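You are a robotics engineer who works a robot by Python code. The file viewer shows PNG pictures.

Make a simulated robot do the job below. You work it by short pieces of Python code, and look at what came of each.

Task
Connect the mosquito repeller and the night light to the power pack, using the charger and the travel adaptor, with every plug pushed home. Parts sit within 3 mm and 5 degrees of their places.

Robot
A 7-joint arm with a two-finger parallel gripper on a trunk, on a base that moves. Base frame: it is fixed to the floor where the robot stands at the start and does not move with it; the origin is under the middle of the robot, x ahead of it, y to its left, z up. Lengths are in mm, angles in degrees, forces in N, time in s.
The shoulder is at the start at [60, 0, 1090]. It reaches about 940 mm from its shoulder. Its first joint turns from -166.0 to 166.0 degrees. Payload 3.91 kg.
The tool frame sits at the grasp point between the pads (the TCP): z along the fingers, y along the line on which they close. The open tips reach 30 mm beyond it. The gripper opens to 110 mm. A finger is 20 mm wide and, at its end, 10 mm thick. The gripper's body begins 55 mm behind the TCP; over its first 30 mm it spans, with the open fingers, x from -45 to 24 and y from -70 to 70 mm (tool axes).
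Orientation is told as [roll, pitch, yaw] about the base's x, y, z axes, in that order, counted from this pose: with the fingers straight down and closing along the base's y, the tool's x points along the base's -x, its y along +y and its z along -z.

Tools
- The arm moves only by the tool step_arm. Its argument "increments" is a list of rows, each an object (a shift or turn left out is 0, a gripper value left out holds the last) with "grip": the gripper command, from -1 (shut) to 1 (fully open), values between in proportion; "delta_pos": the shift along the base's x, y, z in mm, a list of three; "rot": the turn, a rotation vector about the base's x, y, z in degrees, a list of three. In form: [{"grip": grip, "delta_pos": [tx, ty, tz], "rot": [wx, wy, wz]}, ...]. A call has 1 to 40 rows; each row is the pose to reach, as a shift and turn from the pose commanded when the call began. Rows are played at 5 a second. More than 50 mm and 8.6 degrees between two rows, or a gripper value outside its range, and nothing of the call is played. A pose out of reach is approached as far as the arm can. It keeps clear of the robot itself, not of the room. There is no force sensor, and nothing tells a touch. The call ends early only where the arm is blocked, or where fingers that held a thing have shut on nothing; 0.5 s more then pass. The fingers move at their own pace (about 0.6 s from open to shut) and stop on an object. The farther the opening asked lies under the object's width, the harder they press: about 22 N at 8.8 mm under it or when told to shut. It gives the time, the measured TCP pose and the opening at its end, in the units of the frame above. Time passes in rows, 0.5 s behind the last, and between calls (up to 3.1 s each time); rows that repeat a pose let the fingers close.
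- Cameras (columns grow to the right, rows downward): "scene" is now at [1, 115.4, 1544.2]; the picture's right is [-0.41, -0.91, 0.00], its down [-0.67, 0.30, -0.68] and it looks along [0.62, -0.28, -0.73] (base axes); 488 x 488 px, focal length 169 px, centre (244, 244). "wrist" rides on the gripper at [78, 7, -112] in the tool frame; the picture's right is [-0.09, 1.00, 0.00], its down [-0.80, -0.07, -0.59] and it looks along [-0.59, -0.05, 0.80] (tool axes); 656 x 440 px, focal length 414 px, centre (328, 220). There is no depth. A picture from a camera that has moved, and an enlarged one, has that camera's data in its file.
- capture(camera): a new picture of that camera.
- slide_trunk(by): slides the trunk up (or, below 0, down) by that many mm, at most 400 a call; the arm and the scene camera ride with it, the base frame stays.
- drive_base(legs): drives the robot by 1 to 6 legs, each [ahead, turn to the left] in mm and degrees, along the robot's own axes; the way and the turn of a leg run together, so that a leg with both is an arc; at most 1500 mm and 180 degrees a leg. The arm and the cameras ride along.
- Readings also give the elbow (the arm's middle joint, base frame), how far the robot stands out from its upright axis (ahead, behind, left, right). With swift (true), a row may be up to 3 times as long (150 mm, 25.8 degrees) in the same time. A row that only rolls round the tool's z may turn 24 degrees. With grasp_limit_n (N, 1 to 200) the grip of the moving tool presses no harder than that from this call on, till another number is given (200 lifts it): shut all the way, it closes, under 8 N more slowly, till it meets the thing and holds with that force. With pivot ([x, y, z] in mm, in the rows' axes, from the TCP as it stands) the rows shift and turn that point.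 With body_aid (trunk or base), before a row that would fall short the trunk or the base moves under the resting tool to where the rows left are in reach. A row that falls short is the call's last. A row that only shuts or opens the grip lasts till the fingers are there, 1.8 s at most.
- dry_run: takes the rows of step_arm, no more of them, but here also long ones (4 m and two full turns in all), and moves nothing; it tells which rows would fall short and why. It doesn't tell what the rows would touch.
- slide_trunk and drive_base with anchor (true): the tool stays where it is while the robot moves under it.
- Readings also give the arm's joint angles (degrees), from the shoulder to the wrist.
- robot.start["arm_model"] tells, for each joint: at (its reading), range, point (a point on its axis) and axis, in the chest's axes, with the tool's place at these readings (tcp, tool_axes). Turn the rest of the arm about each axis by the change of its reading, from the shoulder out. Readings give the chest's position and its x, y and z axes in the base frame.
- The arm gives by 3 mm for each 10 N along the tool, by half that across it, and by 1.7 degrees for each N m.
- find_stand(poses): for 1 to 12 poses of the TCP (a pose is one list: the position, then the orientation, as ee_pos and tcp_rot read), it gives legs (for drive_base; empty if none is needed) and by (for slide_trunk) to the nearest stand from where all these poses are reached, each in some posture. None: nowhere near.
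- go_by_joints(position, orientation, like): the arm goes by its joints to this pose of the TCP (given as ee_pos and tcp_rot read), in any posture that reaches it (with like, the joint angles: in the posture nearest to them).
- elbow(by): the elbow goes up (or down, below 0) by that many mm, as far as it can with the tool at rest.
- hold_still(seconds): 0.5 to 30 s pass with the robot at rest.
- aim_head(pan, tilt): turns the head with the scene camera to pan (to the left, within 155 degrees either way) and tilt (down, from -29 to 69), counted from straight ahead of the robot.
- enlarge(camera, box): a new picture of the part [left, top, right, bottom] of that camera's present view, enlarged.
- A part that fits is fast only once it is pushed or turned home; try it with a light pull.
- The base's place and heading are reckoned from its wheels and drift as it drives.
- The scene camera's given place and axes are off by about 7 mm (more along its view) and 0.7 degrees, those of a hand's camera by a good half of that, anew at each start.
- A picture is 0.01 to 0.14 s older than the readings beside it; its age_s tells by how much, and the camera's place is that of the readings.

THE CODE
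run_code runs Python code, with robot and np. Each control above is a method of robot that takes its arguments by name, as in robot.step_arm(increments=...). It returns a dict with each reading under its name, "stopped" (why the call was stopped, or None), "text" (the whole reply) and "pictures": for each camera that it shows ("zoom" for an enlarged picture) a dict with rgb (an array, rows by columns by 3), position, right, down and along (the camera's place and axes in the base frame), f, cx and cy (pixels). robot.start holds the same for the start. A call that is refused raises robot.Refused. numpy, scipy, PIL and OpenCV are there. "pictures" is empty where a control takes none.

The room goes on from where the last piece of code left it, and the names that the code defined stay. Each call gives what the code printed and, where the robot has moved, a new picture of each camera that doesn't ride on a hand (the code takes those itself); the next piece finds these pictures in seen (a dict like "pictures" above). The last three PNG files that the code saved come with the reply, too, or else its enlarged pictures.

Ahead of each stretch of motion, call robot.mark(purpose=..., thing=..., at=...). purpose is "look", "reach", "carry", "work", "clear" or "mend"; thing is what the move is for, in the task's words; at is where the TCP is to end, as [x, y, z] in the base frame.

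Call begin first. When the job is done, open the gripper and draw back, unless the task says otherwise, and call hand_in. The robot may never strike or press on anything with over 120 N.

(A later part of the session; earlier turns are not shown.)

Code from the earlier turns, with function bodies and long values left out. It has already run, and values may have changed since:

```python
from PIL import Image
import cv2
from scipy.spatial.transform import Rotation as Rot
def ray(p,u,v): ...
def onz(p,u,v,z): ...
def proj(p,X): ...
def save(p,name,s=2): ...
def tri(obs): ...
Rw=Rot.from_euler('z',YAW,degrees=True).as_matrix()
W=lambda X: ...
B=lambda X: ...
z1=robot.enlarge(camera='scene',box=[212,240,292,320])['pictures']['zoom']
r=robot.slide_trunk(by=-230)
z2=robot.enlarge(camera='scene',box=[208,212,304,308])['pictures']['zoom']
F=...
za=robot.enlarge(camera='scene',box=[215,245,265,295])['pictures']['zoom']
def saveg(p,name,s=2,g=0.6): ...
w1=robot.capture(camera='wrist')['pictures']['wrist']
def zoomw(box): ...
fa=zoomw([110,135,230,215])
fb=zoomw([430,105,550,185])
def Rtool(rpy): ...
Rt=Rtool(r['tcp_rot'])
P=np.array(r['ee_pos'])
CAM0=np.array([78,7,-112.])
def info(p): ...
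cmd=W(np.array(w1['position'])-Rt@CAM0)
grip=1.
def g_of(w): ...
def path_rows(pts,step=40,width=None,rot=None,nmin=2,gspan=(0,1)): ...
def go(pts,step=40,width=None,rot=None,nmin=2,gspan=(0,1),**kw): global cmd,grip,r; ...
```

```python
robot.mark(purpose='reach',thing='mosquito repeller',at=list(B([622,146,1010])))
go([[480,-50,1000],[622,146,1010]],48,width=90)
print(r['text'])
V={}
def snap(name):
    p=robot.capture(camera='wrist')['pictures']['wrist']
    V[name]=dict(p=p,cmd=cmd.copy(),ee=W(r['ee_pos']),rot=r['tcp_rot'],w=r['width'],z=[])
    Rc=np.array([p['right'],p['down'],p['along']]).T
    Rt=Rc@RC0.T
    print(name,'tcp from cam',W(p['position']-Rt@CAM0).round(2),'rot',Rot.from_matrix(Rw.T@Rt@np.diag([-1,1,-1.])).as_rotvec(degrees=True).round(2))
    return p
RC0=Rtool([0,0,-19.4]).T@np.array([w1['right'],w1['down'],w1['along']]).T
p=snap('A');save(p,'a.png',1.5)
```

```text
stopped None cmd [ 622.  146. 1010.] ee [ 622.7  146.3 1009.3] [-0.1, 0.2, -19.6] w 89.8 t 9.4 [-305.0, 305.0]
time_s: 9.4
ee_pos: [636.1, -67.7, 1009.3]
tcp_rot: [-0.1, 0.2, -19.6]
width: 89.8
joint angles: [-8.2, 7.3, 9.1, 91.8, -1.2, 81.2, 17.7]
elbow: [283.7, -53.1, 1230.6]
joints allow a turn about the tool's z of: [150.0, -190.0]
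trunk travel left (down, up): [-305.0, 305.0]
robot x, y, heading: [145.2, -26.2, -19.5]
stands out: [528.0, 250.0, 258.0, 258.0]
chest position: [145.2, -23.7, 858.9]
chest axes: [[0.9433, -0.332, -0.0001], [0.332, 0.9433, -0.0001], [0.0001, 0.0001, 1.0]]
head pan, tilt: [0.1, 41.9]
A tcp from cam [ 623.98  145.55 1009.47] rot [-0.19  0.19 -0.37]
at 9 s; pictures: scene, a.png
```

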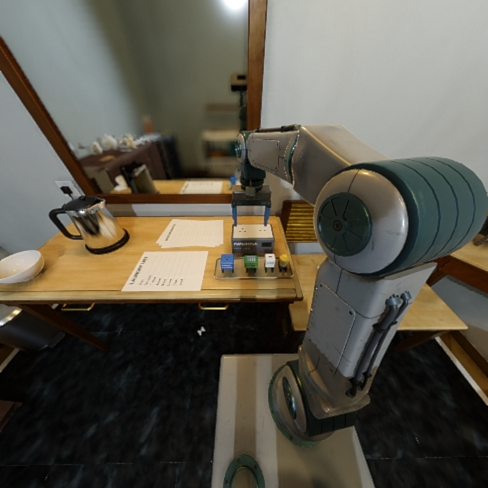

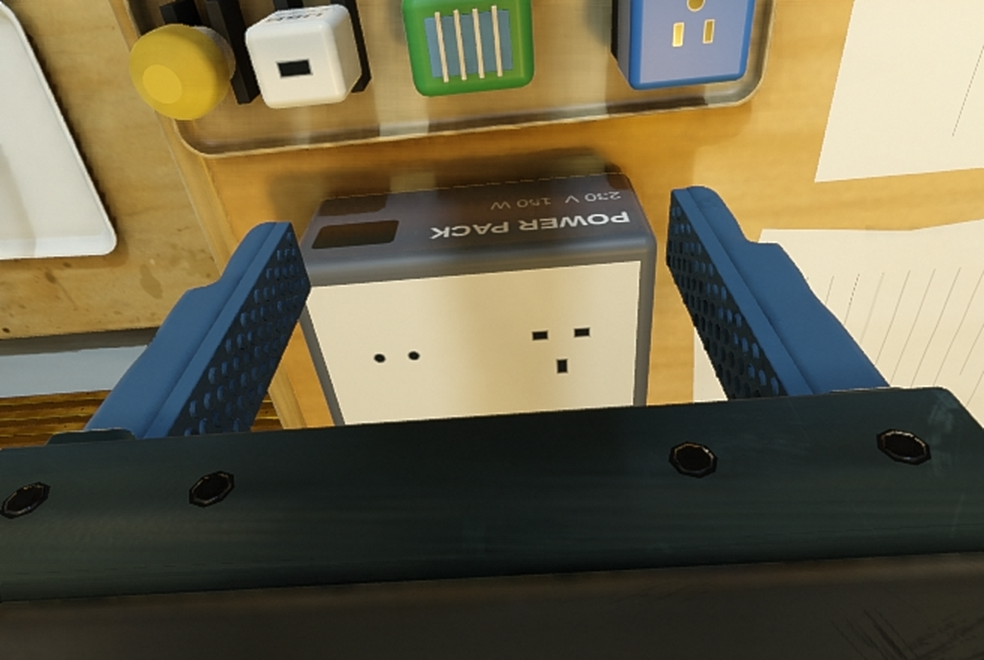

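```python
import time
def mosaic(name,rows=3):
    M=np.zeros((440*rows,656*4,3),np.uint8)
    for j in range(rows):
        for i in range(4):
            q=zoomw([164*i,110*j,164*(i+1),110*(j+1)]);M[440*j:440*(j+1),656*i:656*(i+1)]=q['rgb']
            if i==0 and j==0:q0=q
    m=dict(q0);m['rgb']=M;V[name]['m']=m;return m
t0=time.time(); m=mosaic('A'); print(info(m), time.time()-t0)
def crop(m,box,name,s=1,g=1):
    a=m['rgb'][box[1]:box[3],box[0]:box[2]];a=(((a/255.)**g)*255).astype(np.uint8);im=Image.fromarray(a);im.resize((int(im.width*s),int(im.height*s)),Image.BICUBIC).save(name)
crop(m,[300,0,1500,900],'a.png');crop(m,[1000,0,2200,1100],'b.png')
sA=robot.enlarge(camera='scene',box=[205,185,305,285])['pictures']['zoom'];save(sA,'c.png')
```

```text
{'position': array([ 566.4,  -35.8, 1121.7]), 'right': array([ 0.4183,  0.9083, -0.0039]), 'down': array([ 0.7326, -0.3348,  0.5926]), 'along': array([ 0.5369, -0.2508, -0.8055]), 'f': 1656.7, 'cx': 1312.0, 'cy': 880.0, 'age_s': 0.05} 6.163814067840576
at 9 s; pictures: a.png, b.png, c.png
```

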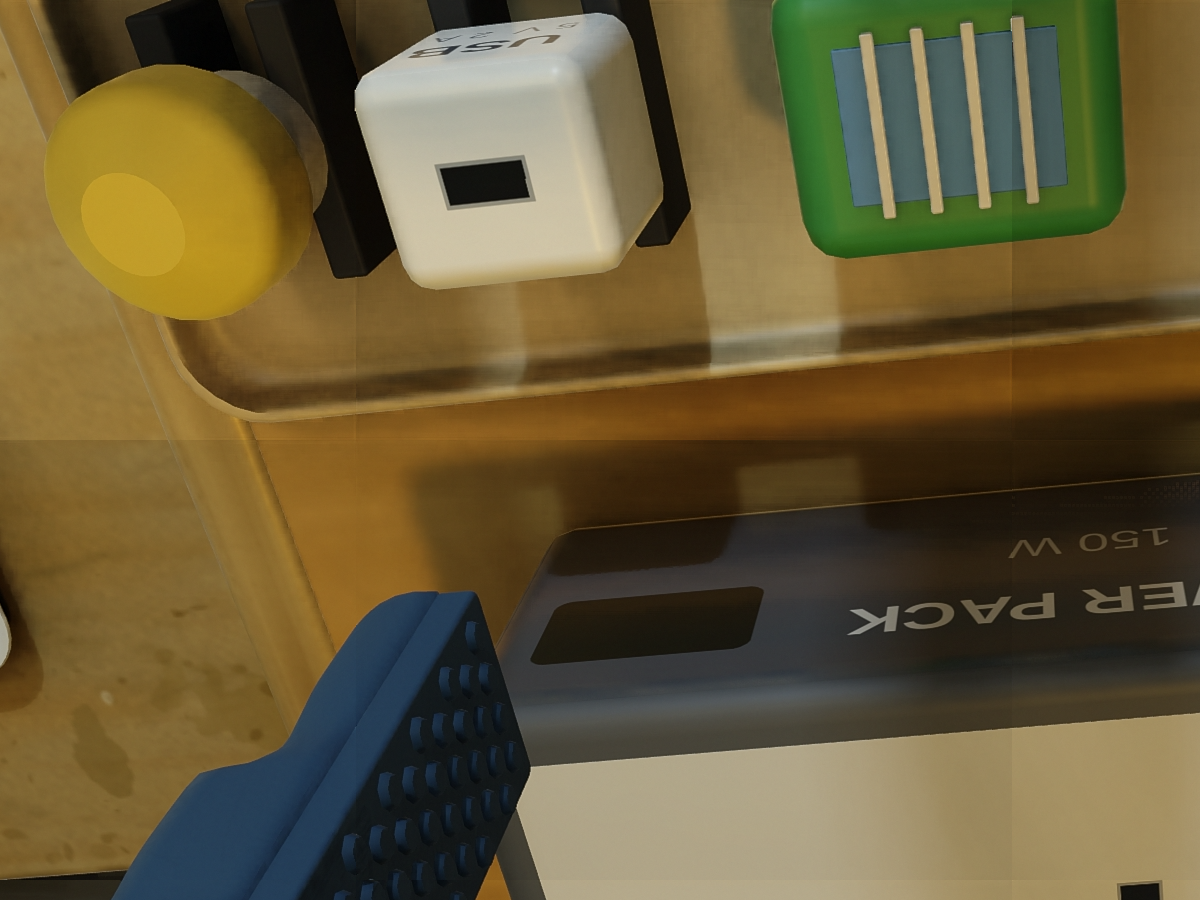

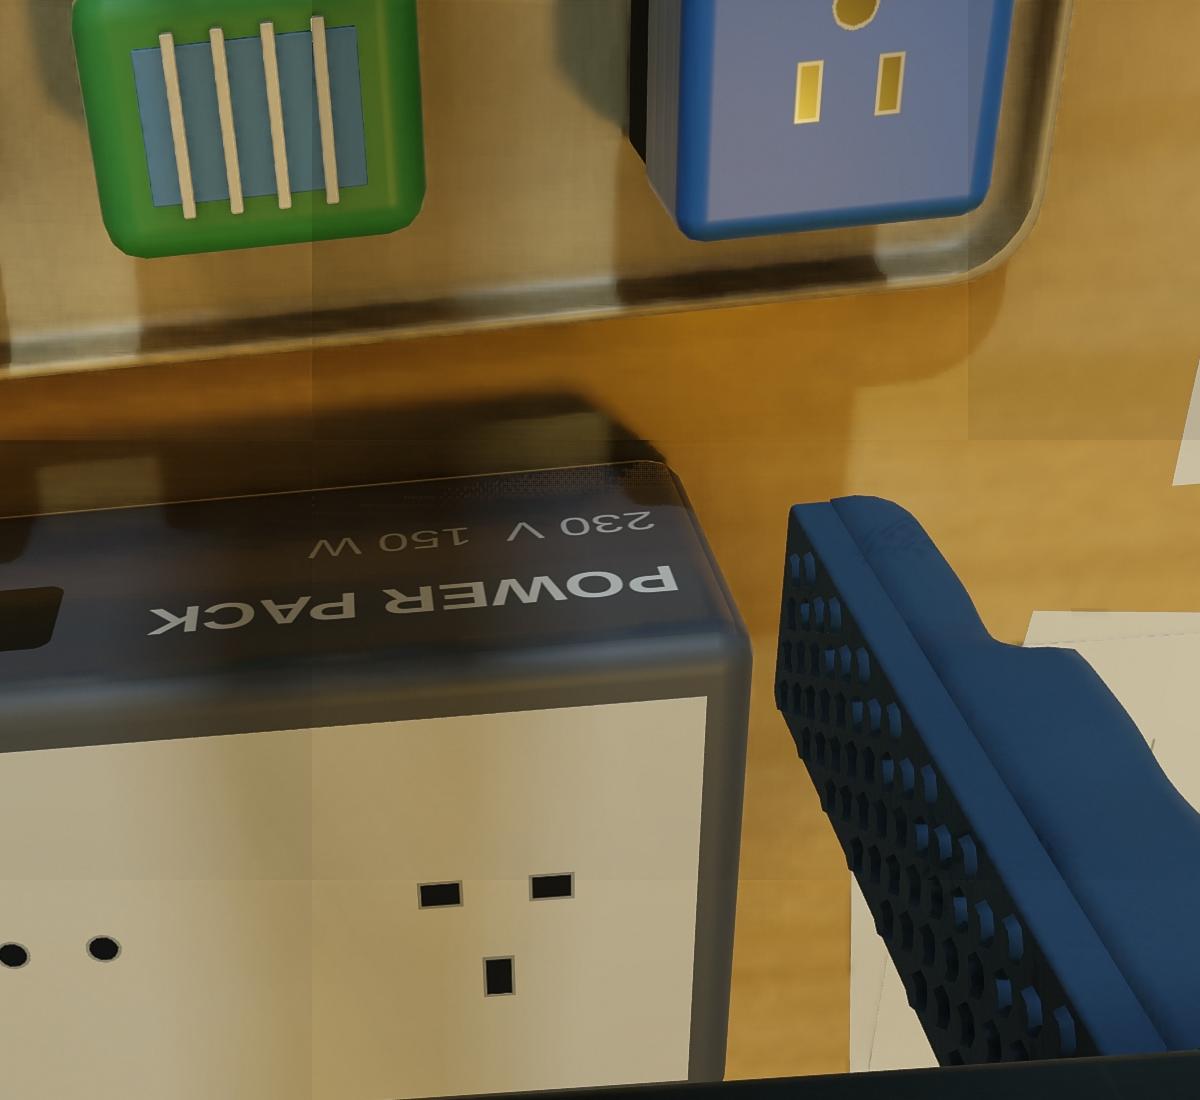

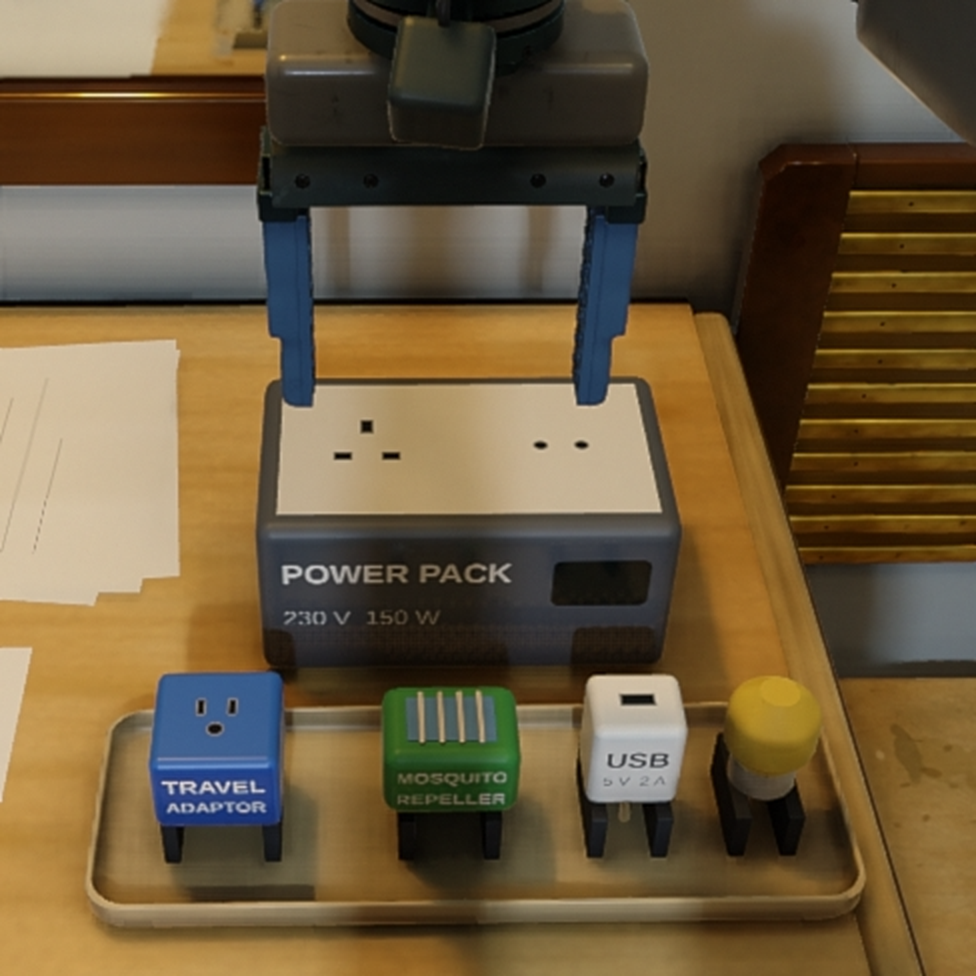

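```python
OA=dict(euR=(1012.5,955.5),euL=(1104,948.5),ukR=(1440,895),ukL=(1552,886),ukE=(1499,976),pFL=(1707,696),matFR=(1132,51),matFL=(1357,27),matBL=(1368,185),matBR=(1154,207),usb=(785,183),usR=(1809,92),usL=(1890,83),nl=(433,224))
zs=dict(euR=853,euL=853,ukR=853,ukL=853,ukE=853,pFL=853,matFR=825.5,matFL=825.5,matBL=825.5,matBR=825.5,usb=836,usR=829.5,usL=829.5,nl=837)
for k,(u,v) in OA.items():print(k,W(onz(m,u,v,zs[k])).round(1))
from scipy.optimize import least_squares
def nrm(p,u,v): return np.array([(u-p['cx'])/p['f'],(v-p['cy'])/p['f']])
FT=[(nrm(fa,468/1.5,124/1.5),10,-54.95),(nrm(fa,597/1.5,492/1.5),-10,-54.95),(nrm(fb,383/1.5,153/1.5),10,54.95),(nrm(fb,331/1.5,555/1.5),-10,54.95),
(nrm(m,775,591),10,-44.9),(nrm(m,832,770),-10,-44.9),(nrm(m,1791,505),10,44.9),(nrm(m,1774,698),-10,44.9)]
def f(x):
    out=[]
    for uv,X,Y in FT:
        d=(np.array([X,Y+np.sign(Y)*x[3],30])-x[:3])@RC0;out+=list((d[:2]/d[2]-uv)*1657)
    return out
s=least_squares(f,[78,7,-112,0]);print(s.x,s.fun.round(1))
```

```text
euR [756.8  69.6 853. ]
euL [756.7  88.9 853. ]
ukR [749.2 159.1 853. ]
ukL [749.  181.7 853. ]
ukE [771.6 170.4 853. ]
pFL [707.5 210.8 853. ]
matFR [594.3 118.3 825.5]
matFL [594.2 155.  825.5]
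matBL [618.4 154.9 825.5]
matBR [618.6 118.2 825.5]
usb [606.6  59.9 836. ]
usR [609.9 227.1 829.5]
usL [609.8 240.  829.5]
nl [6.072e+02 3.000e-01 8.370e+02]
[  74.74078607    9.15638907 -108.94479629    1.5479878 ] [ 0.1 -2.3  1.  -1.2 -0.5  2.5 -1.   1.4 -0.4 -2.5 -1.   0.4  1.2  0.5
  0.8  1.1]
at 9 s; pictures: none, as the robot has not moved
```

```python
robot.mark(purpose='reach',thing='mosquito repeller',at=list(B([608,139,885])))
go([[608,139,885]],45,width=76,rot=[0.1,-0.1,0.2])
p=snap('B');mB=mosaic('B')
crop(mB,[0,0,1312,1200],'a.png');crop(mB,[1312,0,2624,1200],'b.png')
```

```text
stopped None cmd [608. 139. 885.] ee [605.9 140.  884.8] [-0.1, -0.3, -19.1] w 75.8 t 10.7 [-305.0, 305.0]
B tcp from cam [605.01 140.23 884.34] rot [-0.11 -0.16  0.22]
at 11 s; pictures: scene, a.png, b.png
```

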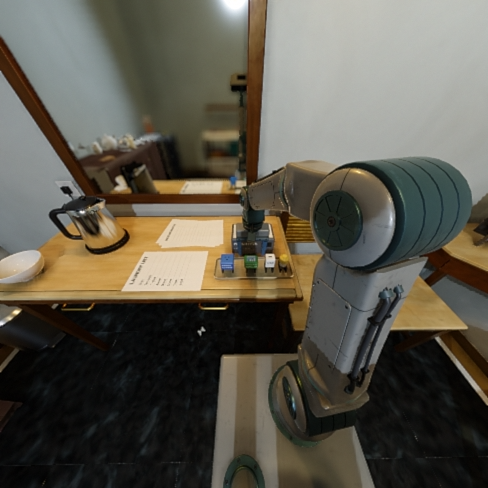

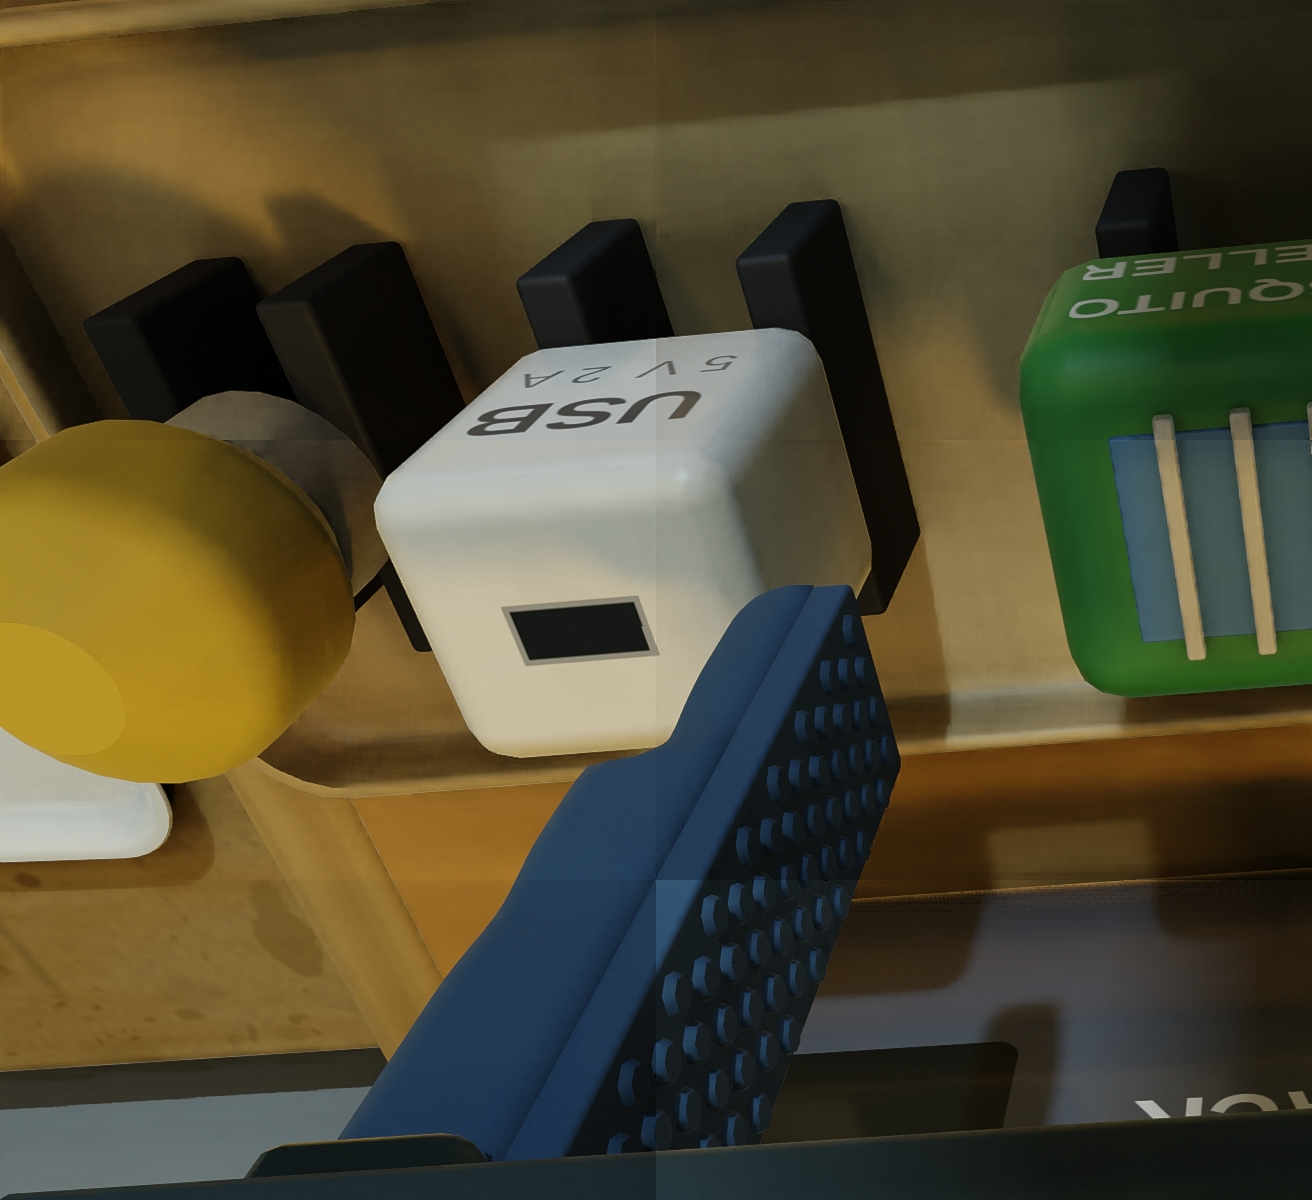

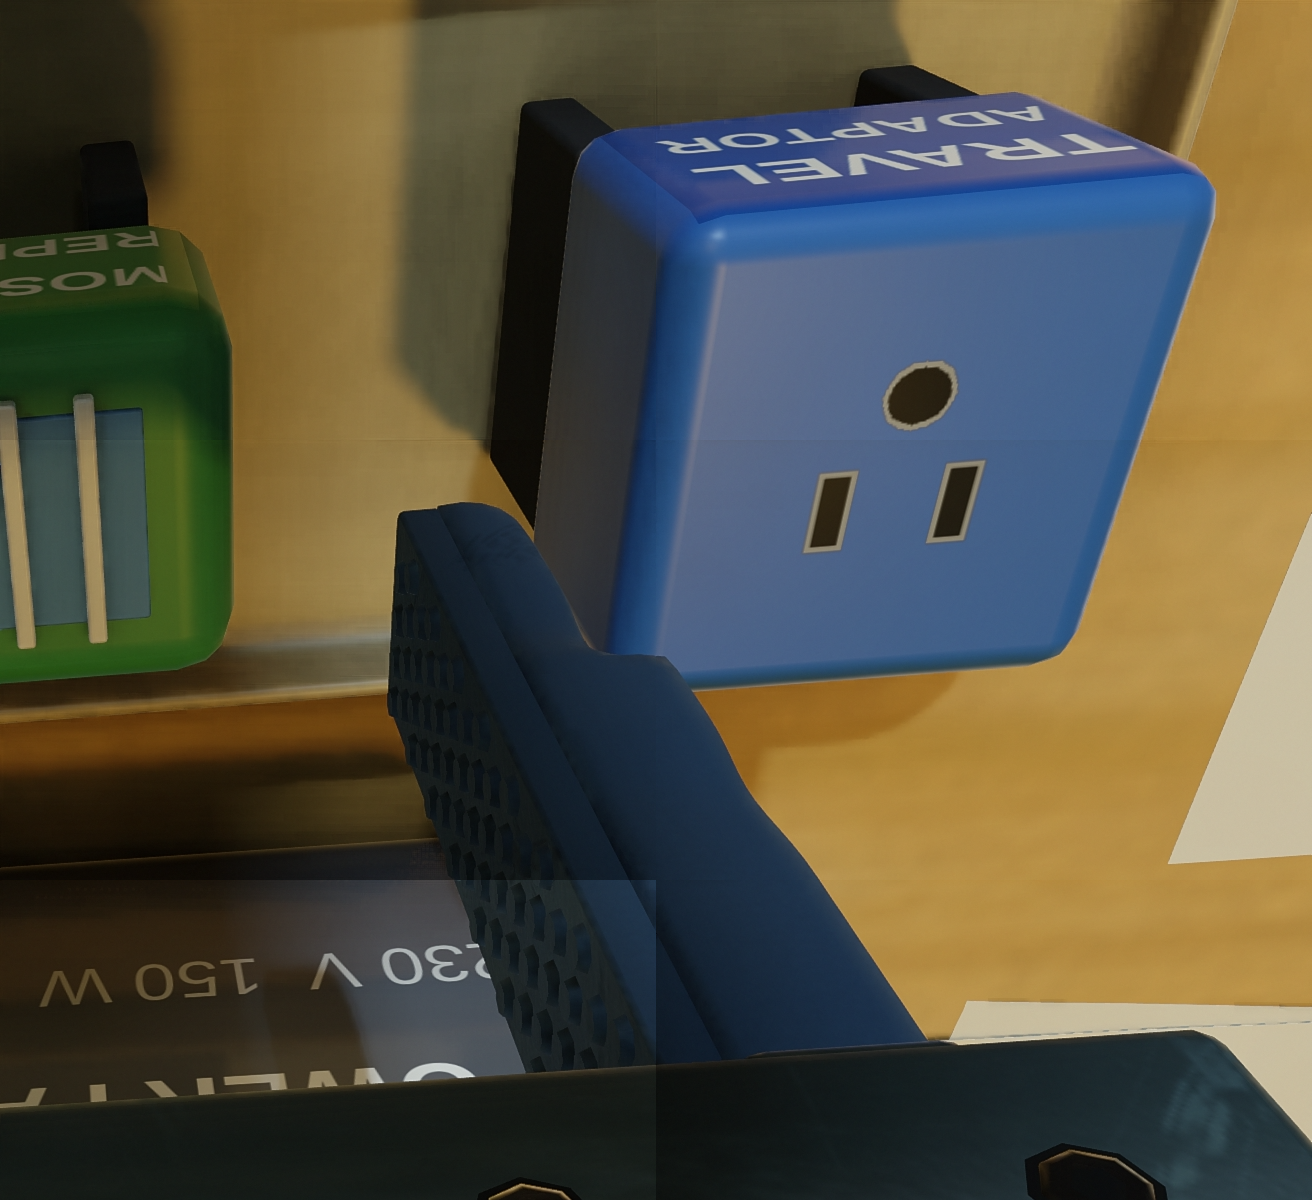

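```python
from scipy.ndimage import map_coordinates,gaussian_filter
def samp(img,pts):
    return np.stack([map_coordinates(img[...,c],[pts[...,1]-.5,pts[...,0]-.5],order=1,mode='nearest',output=float) for c in range(3)],-1)
def edge_pts(img,a,b,w=3,m0=.15,n=25):
    a=np.array(a,float);b=np.array(b,float);d=(b-a)/np.linalg.norm(b-a);nn=np.array([-d[1],d[0]])
    s=np.arange(-w-1,w+1.01,.25);out=[]
    for t in np.linspace(m0,1-m0,n):
        c=a+(b-a)*t
        pr=np.mean([samp(img,c+k*d+s[:,None]*nn) for k in(-1,0,1)],0)
        g=np.linalg.norm(pr[8:]-pr[:-8],axis=1);ss=s[4:-4];i=g.argmax();k=(abs(ss-ss[i])<=1.25)
        ww=np.clip(g-.5*g[i],0,None)*k
        if ww.sum()>0: out.append(c+nn*(ww@ss)/ww.sum())
    return np.array(out)
def fitline(P):
    vx,vy,x,y=cv2.fitLine(P.astype(np.float32),cv2.DIST_HUBER,0.3,.01,.01).ravel();return np.array([-vy,vx,vy*x-vx*y],float)
def isect(l1,l2): x=np.cross(l1,l2);return x[:2]/x[2]
def quad(img,C,w=2.5):
    L=[fitline(edge_pts(img,C[i],C[(i+1)%4],w)) for i in range(4)]
    return np.array([isect(L[i-1],L[i]) for i in range(4)])
def qc(Q): H=np.c_[Q,np.ones(4)];return isect(np.cross(H[0],H[2]),np.cross(H[1],H[3]))
def corner(img,c,a,b,w=3): return isect(fitline(edge_pts(img,c,a,w,.1)),fitline(edge_pts(img,c,b,w,.1)))
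def blob(img,c,R=30):
    x,y=int(c[0]),int(c[1]);g=img[y-R:y+R,x-R:x+R].mean(2);lo=np.median(g[R-2:R+3,R-2:R+3]);hi=np.percentile(g,90)
    n,lab=cv2.connectedComponents((g<lo+.35*(hi-lo)).astype(np.uint8));yy,xx=np.nonzero(lab==lab[R,R]);return np.array([xx.mean()+x-R+.5,yy.mean()+y-R+.5])
mA=m;O={'A':{},'B':{}}
def addq(v,name,C,w=2.5):
    Q=quad(V[v]['m']['rgb'],C,w);print(v,name,np.abs(Q-np.array(C)).max().round(1))
    for i in range(4):O[v][name+str(i)]=Q[i]
addq('A','mat',[(1132,51),(1357,27),(1368,185),(1154,207)]);addq('B','mat',[(1110,438),(1454,408),(1463,617),(1144,642)])
addq('A','usb',[(735,165),(824,155),(836,200),(747,210)],2);addq('B','usb',[(501,607),(638,596),(659,654),(526,666)],2)
addq('A','usR',[(1798,62),(1824,60),(1820,122),(1794,125)],2);addq('B','usR',[(2131,474),(2170,471),(2154,550),(2115,553)],2)
addq('A','usL',[(1879,54),(1906,51),(1900,113),(1874,115)],2);addq('B','usL',[(2258,463),(2298,460),(2277,540),(2238,543)],2)
for k in ['euR','euL','ukR','ukL','ukE']:O['A'][k]=blob(mA['rgb'],OA[k]);print(k,O['A'][k])
O['A']['pFL']=corner(mA['rgb'],(1707,696),(1000,754),(1688,1078))
O['A']['pap1']=corner(mA['rgb'],(2172,486),(2199,362),(2300,474));O['B']['pap1']=corner(mB['rgb'],(2480,864),(2622,517),(2622,855))
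O['A']['pap2']=corner(mA['rgb'],(2031,611),(2023,642),(2190,612));O['B']['pap2']=corner(mB['rgb'],(2279,1001),(2264,1036),(2500,1004))
print(O['A']['pap1'],O['B']['pap1'],O['A']['pap2'],O['B']['pap2'])
for k in O['B']:
    X,e=tri([(mA,*O['A'][k]),(mB,*O['B'][k])]);print(k,W(X).round(1),e[0])
```

```text
A mat 2.0
B mat 2.2
A usb 1.2
B usb 1.5
A usR 1.1
B usR 1.5
A usL 1.0
B usL 1.4
euR [1012.69760479  955.49600798]
euL [1103.76441352  948.83996024]
ukR [1440.23358116  894.87050805]
ukL [1551.68742293  886.49383477]
ukE [1499.16396292  976.47566628]
[2171.83399513  486.03243354] [2479.09082754  864.44756129] [2033.07696946  611.28851841] [2279.34656901 1001.26443932]
mat0 [595.5 117.8 818.5] 0.4
mat1 [594.9 155.7 819.3] 1.0
mat2 [618.8 155.8 822.7] 0.9
mat3 [619.6 118.2 821.1] 0.5
usb0 [603.7  51.  832.3] 0.2
usb1 [603.8  66.1 831.6] 0.1
usb2 [611.   66.3 832.1] 0.1
usb3 [610.9  51.1 832.6] 0.2
usR0 [604.2 225.6 831.2] 1.3
usR1 [604.2 229.6 831.2] 1.3
usR2 [613.3 229.7 830.8] 1.3
usR3 [613.3 225.8 830.8] 1.3
usL0 [603.9 238.3 831.7] 1.3
usL1 [603.9 242.3 831.7] 1.3
usL2 [613.1 242.5 831.3] 1.3
usL3 [613.1 238.5 831.3] 1.4
pap1 [716.  335.4 760.7] 1.5
pap2 [746.1 309.2 759.9] 1.4
at 11 s; pictures: none, as the robot has not moved
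```

```python
s1=zoomw([0,295,164,405]);s2=zoomw([440,255,656,400])
saveg(s1,'a.png',1.5);saveg(s2,'b.png',1.5)
crop(mB,[640,460,2100,1200],'c.png',1,0.55)
```

```text
at 11 s; pictures: a.png, b.png, c.png
```

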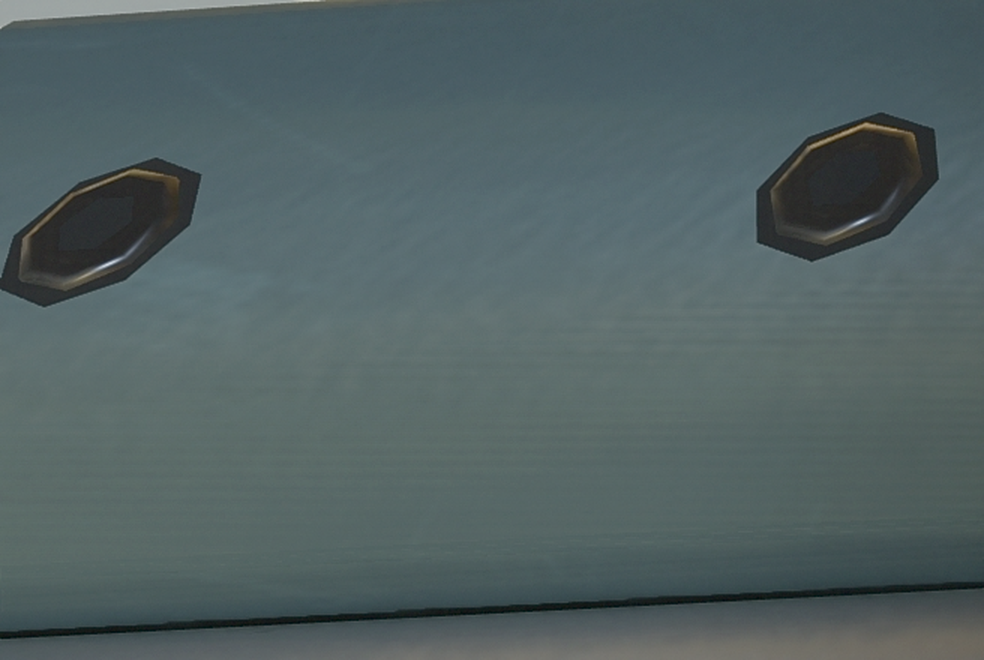

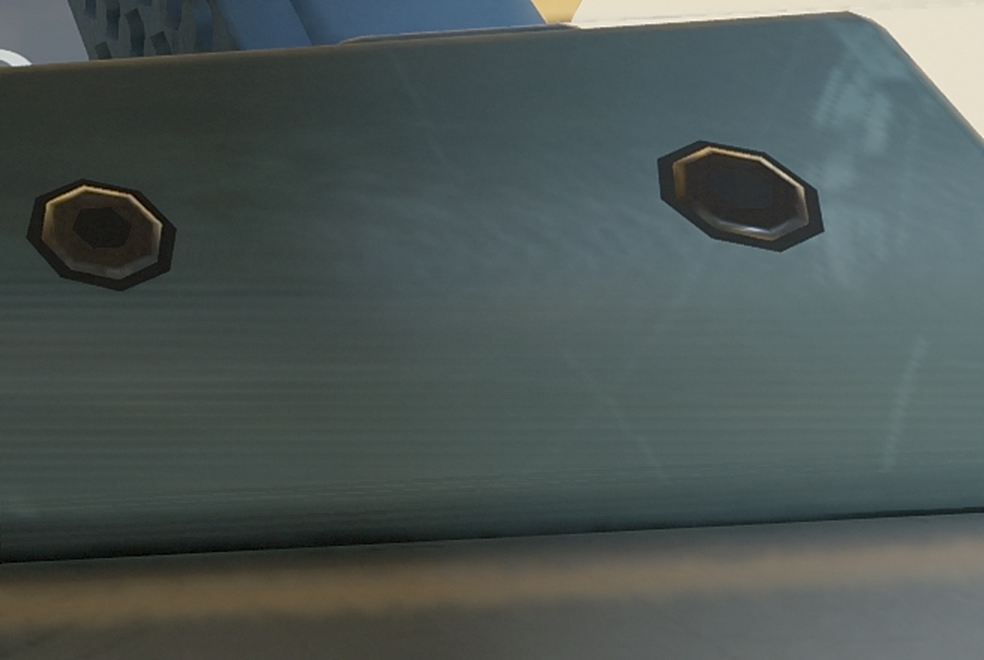

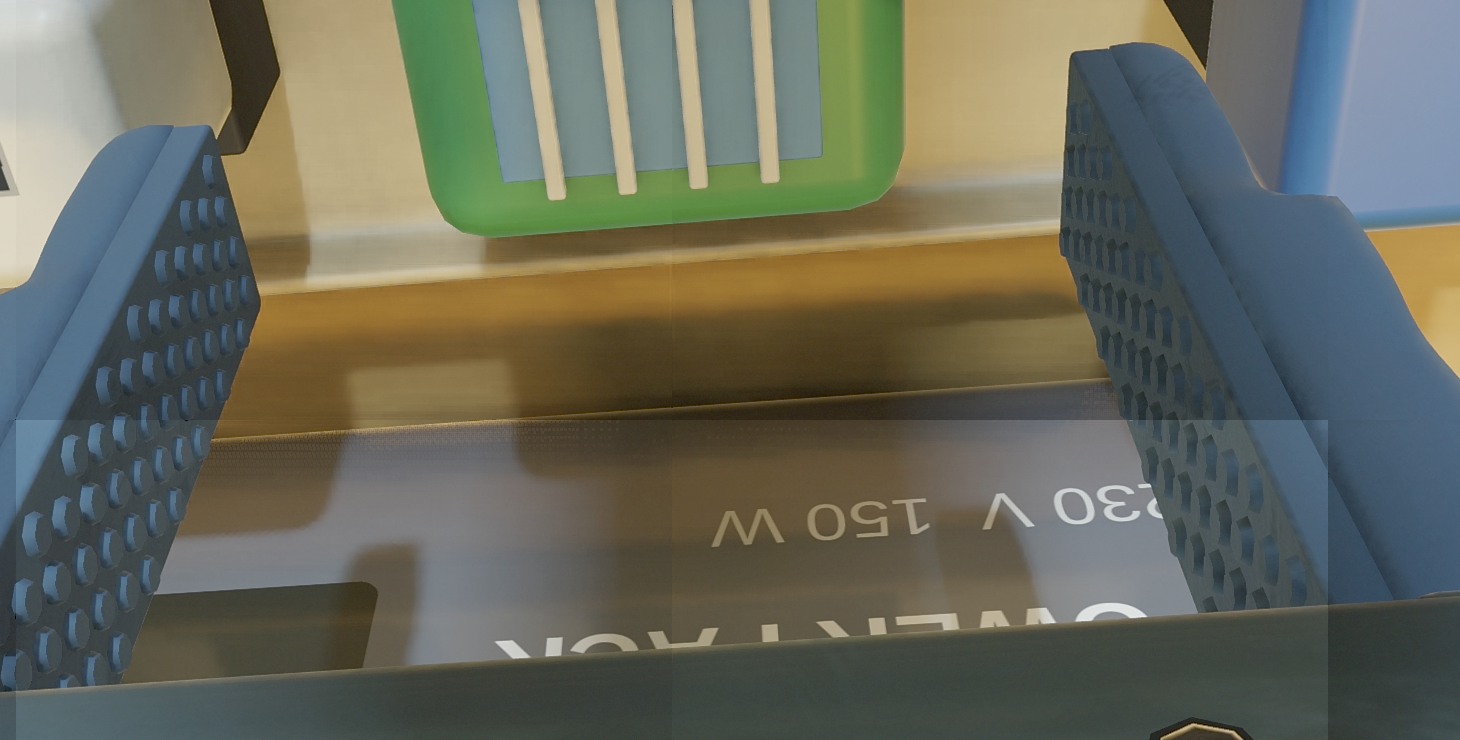

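```python
def octc(p,Vs):
    H=np.c_[np.array(Vs)/1.5,np.ones(8)];L=[np.cross(H[i],H[i+4]) for i in range(4)]
    return nrm(p,*((isect(L[0],L[2])+isect(L[1],L[3]))/2))
SC=[octc(s1,[(156,158),(201,175),(190,224),(127,279),(45,307),(-1,290),(15,238),(79,184)]),octc(s1,[(881,112),(935,129),(939,178),(889,234),(813,262),(757,243),(757,191),(807,138)]),
octc(s2,[(81,179),(141,192),(177,230),(169,272),(122,291),(61,276),(26,237),(35,197)]),octc(s2,[(698,140),(766,152),(818,190),(824,231),(781,252),(712,237),(661,198),(657,158)])]
FT2=FT+[(nrm(mB,851,584),10,-37.9),(nrm(mB,901,763),-10,-37.9),(nrm(mB,1710,511),10,37.9),(nrm(mB,1698,705),-10,37.9)]
bodyedge=[nrm(mB,*q) for q in np.r_[edge_pts(mB['rgb'],(10,1194),(240,1179),3,.05,5),edge_pts(mA['rgb'],(950,1130),(1680,1081),4,.05,8),edge_pts(mB['rgb'],(2270,1043),(2480,1030),4,.05,5)]]
P_=np.array(bodyedge)*1656.7;l=fitline(P_);print('straight',(np.c_[P_,np.ones(len(P_))]@l).round(1))
seams=[([nrm(mB,*q) for q in edge_pts(mB['rgb'],a,b,4,.05,8)],y) for a,b,y in[((812,586),(492,1158),-37.9),((1749,506),(2033,1058),37.9)]]
for S,y in seams:P_=np.array(S)*1656.7;l=fitline(P_);print('seam',(np.c_[P_,np.ones(len(P_))]@l).round(1))
FZ=1656.7
def grip_res(c,Rc,e):
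    out=[]
    def pr(X): d=(np.array(X)-c)@Rc;return d[:2]/d[2]
    def ln(X,D,pts,s):
        nn=np.cross((np.array(X)-c)@Rc,np.array(D)@Rc);nn/=np.linalg.norm(nn[:2]);return list((np.array(pts)@nn[:2]+nn[2])*FZ/s)
    for uv,X,Y in FT2: out+=list((pr([X*e[6],Y+np.sign(Y)*e[0],30])-uv)*FZ/1.5)
    for uv,Y in zip(SC,[-e[1],-e[2],e[2],e[1]]): out+=list((pr([24,Y,e[3]])-uv)*FZ/1)
    out+=ln([24,0,e[4]],[0,1,0],bodyedge,1)
    for S,y in seams: out+=ln([10*e[6],y+np.sign(y)*e[5],0],[0,0,1],S,2)
    out.append((e[6]-1)/.02)
    return out
e0=[1,55,30,-65,-55,5,1]
def f(x): return grip_res(x[:3],RC0@Rot.from_rotvec(x[3:6],degrees=True).as_matrix(),x[6:])+list(x[3:6]/.4)+list((x[:3]-CAM0)/4)
s=least_squares(f,list(CAM0)+[0,0,0]+e0,loss='soft_l1');print(s.x.round(2),np.sqrt(np.diag(np.linalg.inv(s.jac.T@s.jac))).round(2),s.fun.round(1))
G0=s.x.copy()
```

```text
straight [ 0.2  0.4  0.2  0.3  0.2 -2.1 -2.1 -2.2 -2.6 -2.6 -2.6 -3.  -3.   0.2
  0.2  0.2  0.3  0.3]
seam [-1.7 -0.   1.1 -0.2  0.9  3.6 -0.1 -1.2]
seam [-0.1  0.3 -0.1  0.  -0.2 -0.   0.1  0. ]
[ 7.3710e+01  9.1000e+00 -1.0818e+02  2.0000e-01 -1.0000e-02  1.1000e-01
  1.1200e+00  4.5900e+01  2.5180e+01 -6.5040e+01 -5.6720e+01  4.5600e+00
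  9.9000e-01] [0.62 0.16 1.05 0.19 0.04 0.03 0.33 0.51 0.28 0.68 0.63 0.32 0.01] [-0.3 -0.5  0.3 -0.  -1.2  1.  -1.1 -0.  -0.1 -0.8 -0.6  0.8 -0.6 -0.2
 -0.3 -0.  -0.8 -0.4 -0.1  1.9  0.3  0.2  1.2 -0.8 -1.2 -0.3  0.   0.1
 -0.  -0.3 -0.8  0.4  0.9  1.1  0.9  1.1  0.9 -1.4 -1.4 -1.5 -1.9 -1.9
 -1.9 -2.3 -2.3  0.9  0.9  0.9  1.   1.   0.7  0.4 -0.2 -2.  -2.6 -2.3
 -5.3 -7.  -0.3 -0.6 -0.4 -0.5 -0.5 -0.6 -0.7 -0.7 -0.5  0.5 -0.   0.3
 -1.1  0.5  1. ]
at 11 s; pictures: none, as the robot has not moved
```

```python
D=np.diag([-1,1,-1.])
def readpose(v):
    p=V[v]['p'];Rt=np.array([p['right'],p['down'],p['along']]).T@RC0.T
    U,_,Vt=np.linalg.svd(Rt);Rt=U@Vt
    return W(p['position']-Rt@CAM0),Rw.T@Rt
U,_,Vt=np.linalg.svd(RC0);RC0=U@Vt
rv=lambda x:Rot.from_rotvec(x,degrees=True).as_matrix()
CAL=dict(c=G0[:3],Rc=RC0@rv(G0[3:6]));POSE={};PTS={}
def cam(v):
    t,R=POSE.get(v) or readpose(v);Rc=R@CAL['Rc']
    return dict(position=t+R@CAL['c'],right=Rc[:,0],down=Rc[:,1],along=Rc[:,2],f=FZ,cx=1312,cy=880)
def mean(P,n): return np.mean([P[n+str(i)] for i in range(4)],0)
def struct(P):
    o=[]
    def flat(ks,s):
        z=np.array([P[k][2] for k in ks if k in P]);o.extend((z-z.mean())/s)
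    flat(['euR','euL','ukR','ukL','ukE','pFL','pFR','pBL','pBR'],.05)
    flat(['mat%d'%i for i in range(4)],.1);flat(['usb%d'%i for i in range(4)],.03);flat(['us%s%d'%(s,i) for i in range(4) for s in 'LR'],.03);flat(['pap1','pap2'],.5)
    o.append((np.linalg.norm(mean(P,'usL')-mean(P,'usR'))-12.7)/.05);o.append((np.linalg.norm(P['euL']-P['euR'])-19)/.07);o.append((np.linalg.norm(P['ukL']-P['ukR'])-22.2)/.07)
    return o
def BA(views,fixcal=False,verbose=True):
    keys=sorted({k for v in views for k in O[v]})
    for k in keys:
        if k not in PTS:
            v=[v for v in views if k in O[v]][0];PTS[k]=onz(cam(v),*O[v][k],755 if k[:3]=='pap' else 850 if k[0] in 'ep' or k[:2]=='uk' else 825)
    RP=[readpose(v) for v in views];nv=len(views)
    idx=[[keys.index(k) for k in O[v]] for v in views];ob=[np.array(list(O[v].values())) for v in views]
    sg=[np.array([1.2 if k[:3] in('mat','pap') else .5 for k in O[v]])[:,None] for v in views]
    def f(x,rep=False):
        c=x[:3];Rc=RC0@rv(x[3:6]);out=grip_res(c,Rc,x[6:13])+list(x[3:6]/.4)+list((c-CAM0)/4)
        X=x[13+6*nv:].reshape(-1,3)
        for i,v in enumerate(views):
            d=x[13+6*i:19+6*i];R=rv(d[3:])@RP[i][1];t=RP[i][0]+d[:3]
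            out+=list(d[:3]/1.)+list(d[3:]/.15)
            q=(X[idx[i]]-t-R@c)@(R@Rc);e=q[:,:2]/q[:,2:]*FZ+[1312,880]-ob[i];out+=list((e/sg[i]).ravel())
            if rep:
                POSE[v]=(t,R)
                if verbose:print(v,'tcp',t.round(2),'-cmd',(t-V[v]['cmd']).round(2),'-read',d.round(2),'rot',Rot.from_matrix(R@D).as_rotvec(degrees=True).round(2),'rms',np.sqrt((e**2).mean()).round(2),np.abs(e).max().round(1))
        return np.array(out+struct(dict(zip(keys,X))))
    s=least_squares(f,np.r_[G0,np.zeros(6*nv),np.array([PTS[k] for k in keys]).ravel()],loss='soft_l1',x_scale='jac',max_nfev=100)
    CAL.update(c=s.x[:3],Rc=RC0@rv(s.x[3:6]));f(s.x,True);PTS.update(zip(keys,s.x[13+6*nv:].reshape(-1,3)));print('cal',s.x[:6].round(2))
def yawof(a,b): d=PTS[a]-PTS[b];return np.degrees(np.arctan2(-d[0],d[1])).round(2)
BA(['A','B'])
for n in['mat','usb','usL','usR']:print(n,mean(PTS,n).round(2))
for k in['euR','euL','ukR','ukL','ukE','pFL','pap1','mat0','mat1','mat2','mat3']:print(k,PTS[k].round(2))
print(yawof('mat1','mat0'),yawof('mat2','mat3'),yawof('usb1','usb0'),yawof('usL1','usR0'),yawof('ukL','ukR'),yawof('euL','euR'))
```

```text
A tcp [ 623.18  146.11 1009.26] -cmd [ 1.18  0.11 -0.74] -read [-0.8   0.56 -0.21  0.02  0.08  0.02] rot [-0.16  0.27 -0.35] rms 0.29 1.6
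B tcp [605.81 139.67 884.55] -cmd [-2.19  0.67 -0.45] -read [ 0.8  -0.56  0.21  0.   -0.06 -0.03] rot [-0.1  -0.22  0.19] rms 0.2 0.9
cal [ 7.3630e+01  9.0800e+00 -1.0823e+02  2.3000e-01 -1.0000e-02  1.1000e-01]
mat [607.42 139.77 826.07]
usb [607.76  64.46 836.24]
usL [611.1  241.53 830.33]
usR [611.15 228.82 830.33]
euR [756.33  73.47 851.28]
euL [756.35  92.46 851.28]
ukR [749.06 161.88 851.28]
ukL [749.07 184.08 851.28]
ukE [771.29 172.98 851.28]
pFL [708.2  213.03 851.28]
pap1 [717.13 335.29 760.07]
mat0 [595.67 121.73 826.07]
mat1 [595.24 157.69 826.06]
mat2 [619.33 157.81 826.08]
mat3 [619.45 121.82 826.07]
0.67 0.19 0.24 0.2 -0.02 -0.08
at 11 s; pictures: none, as the robot has not moved
```

```python
sph=np.array([[np.cos(a)*np.cos(b),np.sin(a)*np.cos(b),np.sin(b)] for a in np.linspace(0,2*np.pi,48,endpoint=False) for b in np.linspace(-np.pi/2,np.pi/2,25)])
def box_support(c,R,h,rad,C,uv,nn):
    # signed distance (mm) of rounded box to the tangent plane through image line at uv with outward normal nn
    Rc=np.array([C['right'],C['down'],C['along']]).T
    x=(uv-[C['cx'],C['cy']])/C['f'];N=np.c_[nn,-(nn*x).sum(1)]@Rc.T;N/=np.linalg.norm(N,axis=1)[:,None]
    return N@(c-C['position'])+np.abs(N@R)@(h-rad)+rad
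def segs(v,S,cen,w=4):
    U=[];N=[]
    for a,b in S:
        P=edge_pts(V[v]['m']['rgb'],a,b,w,.1,12);l=fitline(P);nn=l[:2]*np.sign(l[:2]@(P.mean(0)-cen))
        for q in(P[0],P[-1]):U.append(q-l[:2]*(l[:2]@q+l[2]));N.append(nn)
    return np.array(U),np.array(N)
def fitbox(obs,top,x0,fix=None):
    def f(x):
        o=[box_support(np.array([x[0],x[1],top-x[5]/2]),rv([0,0,x[2]]),x[3:6]/2,x[6],cam(v),*s) for v,s in obs]
        return np.r_[np.concatenate(o),(x-x0)*.002]
    s=least_squares(f,x0);print('n,t,yaw,depth,width,height,rad',s.x.round(2),np.abs(s.fun).max().round(2));return s.x
bM=fitbox([('B',segs('B',[((1024,410),(1066,645)),((1135,696),(1480,670)),((1544,360),(1544,610)),((1115,258),(1465,226)),((1028,340),(1045,298)),((1523,280),(1541,335)),((1084,682),(1103,693)),((1520,659),(1537,642))],(1300,480))),
 ('A',segs('A',[((1075,40),(1101,215)),((1155,257),(1380,235)),((1418,10),(1426,180))],(1250,120)))],825.4,np.array([607,140,0,40,54,36,6.]))
bA=fitbox([('B',segs('B',[((1884,190),(1847,520)),((1945,128),(2320,93)),((2355,100),(2500,167)),((2524,220),(2392,620)),((2020,688),(2340,663)),((1894,152),(1906,140)),((2515,177),(2525,190))],(2200,400))),
 ('A',segs('A',[((1649,10),(1646,165)),((1652,190),(1678,230)),((1715,240),(1960,215)),((2011,10),(1992,185))],(1850,100)))],830.2,np.array([607,235,0,50,50,42,4.]))
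bC=fitbox([('B',segs('B',[((390,476),(520,357)),((548,348),(765,328)),((822,360),(870,535)),((380,532),(467,720)),((525,757),(640,748)),((798,332),(812,342)),((482,744),(497,754))],(620,550))),
 ('A',segs('A',[((668,70),(728,35)),((748,29),(895,13)),((932,35),(962,180)),((658,112),(703,265)),((745,289),(900,273)),((920,266),(958,212))],(800,150)))],836.1,np.array([607,64,0,34,36,46,4.]))
# rail top corners
for a,b in [((426,22),(84,323)),((547,6),(257,306)),((636,278),(414,651))]: print(tri([(cam('A'),*a),(cam('B'),*b)]))
```

```text
n,t,yaw,depth,width,height,rad [ 6.0738e+02  1.3977e+02 -1.6000e-01  4.3730e+01  5.5670e+01  3.3040e+01
  6.3600e+00] 0.15
n,t,yaw,depth,width,height,rad [6.0689e+02 2.3491e+02 1.8000e-01 5.4090e+01 5.2080e+01 3.9830e+01
 5.2100e+00] 0.09
n,t,yaw,depth,width,height,rad [6.0764e+02 6.4560e+01 1.8000e-01 3.4010e+01 3.8100e+01 4.6190e+01
 5.0500e+00] 0.06
(array([584.7,  -7.8, 787.8]), [np.float64(0.1), np.float64(0.1)])
(array([584.2,  15.4, 789.3]), [np.float64(0.1), np.float64(0.1)])
(array([631.5,  15.4, 789.7]), [np.float64(0.2), np.float64(0.2)])
at 11 s; pictures: none, as the robot has not moved
```

```python
robot.mark(purpose='reach',thing='mosquito repeller',at=list(B([609,139.3,827])))
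def grasp(pt,step=30,rot=None,width=None):
    global cmd,grip,r
    rows=path_rows([pt],step,width,rot);last=dict(rows[-1]);last['grip']=-1.;rows+=[dict(rows[-1]),last]
    r=robot.step_arm(increments=rows);cmd=np.array(pt,float);grip=-1.
    print('stopped',r['stopped'],'ee',W(r['ee_pos']).round(1),r['tcp_rot'],'w',r['width'],r['time_s'])
grasp([609,139.3,827])
p=snap('C');mC=mosaic('C');crop(mC,[0,0,2624,1320],'a.png',.5)
sC=robot.enlarge(camera='scene',box=[210,210,292,292])['pictures']['zoom'];save(sC,'c.png')
```

```text
stopped None ee [606.9 137.4 827.7] [-0.1, -0.3, -19.2] w 55.3 12.7
C tcp from cam [607.88 138.65 827.27] rot [-0.12 -0.19  0.15]
at 13 s; pictures: scene, a.png, c.png
```

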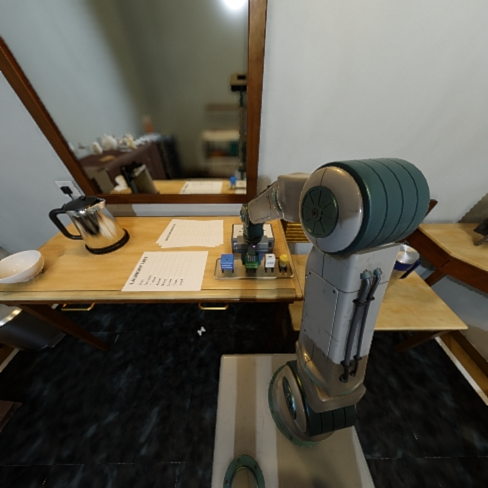

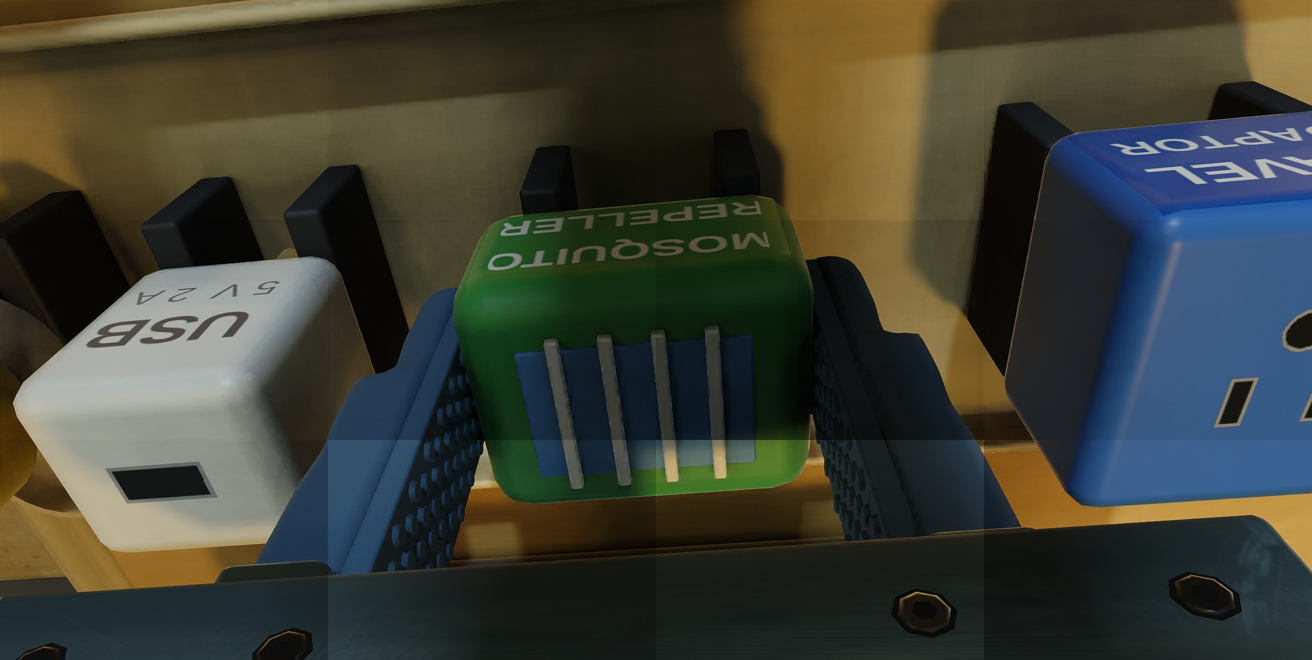

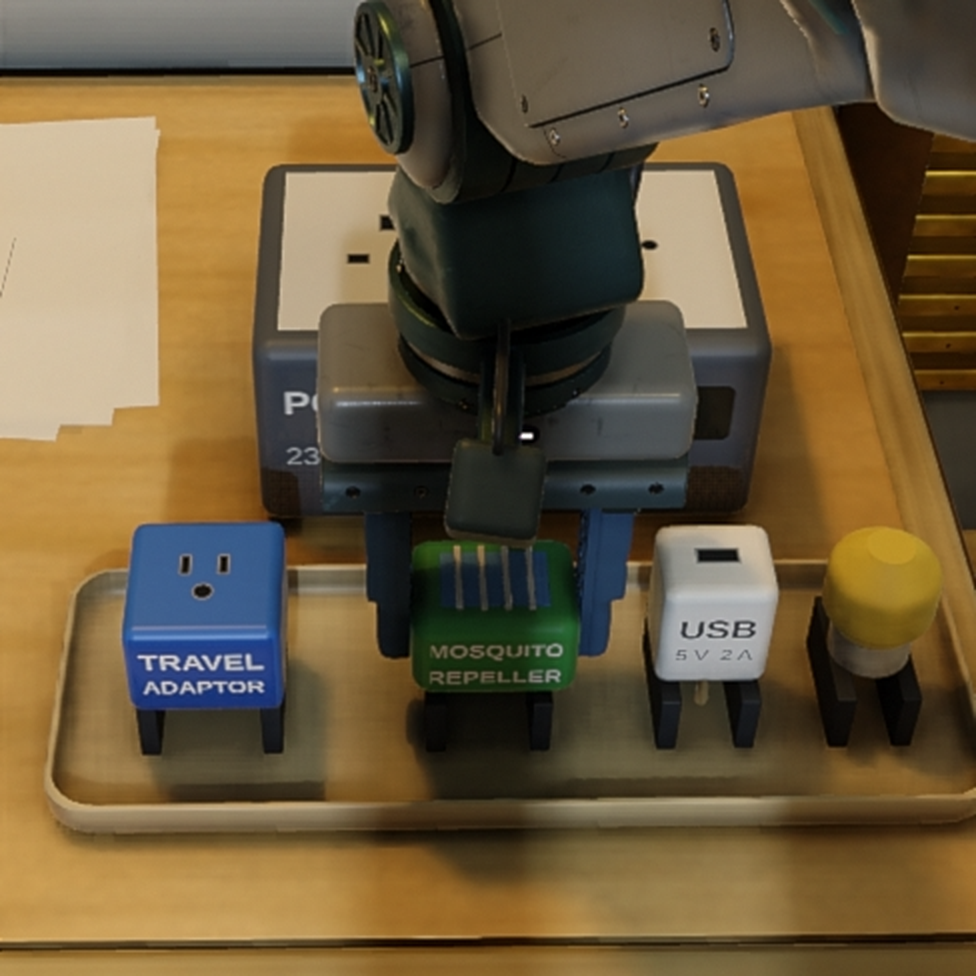

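```python
robot.mark(purpose='carry',thing='mosquito repeller',at=list(B([756.5,83,958])))
go([[609,139.3,890],[625,133,965],[756.5,83,958]],42)
p=snap('D');mD=mosaic('D');crop(mD,[0,0,2624,1320],'a.png',.5)
sD=robot.enlarge(camera='scene',box=[225,190,295,260])['pictures']['zoom'];save(sD,'c.png')
crop(mD,[850,250,1750,1100],'b.png',1,.7)
```

```text
stopped stopped in row 9: the held thing left the tool; the commanded pose is now the measured one cmd [756.5  83.  958. ] ee [757.   82.2 957.2] [-0.1, -0.2, -19.1] w 0.0 t 15.3 [-304.0, 306.0]
D tcp from cam [756.03  82.24 957.  ] rot [-0.08 -0.14  0.21]
at 15 s; pictures: scene, a.png, c.png, b.png
```

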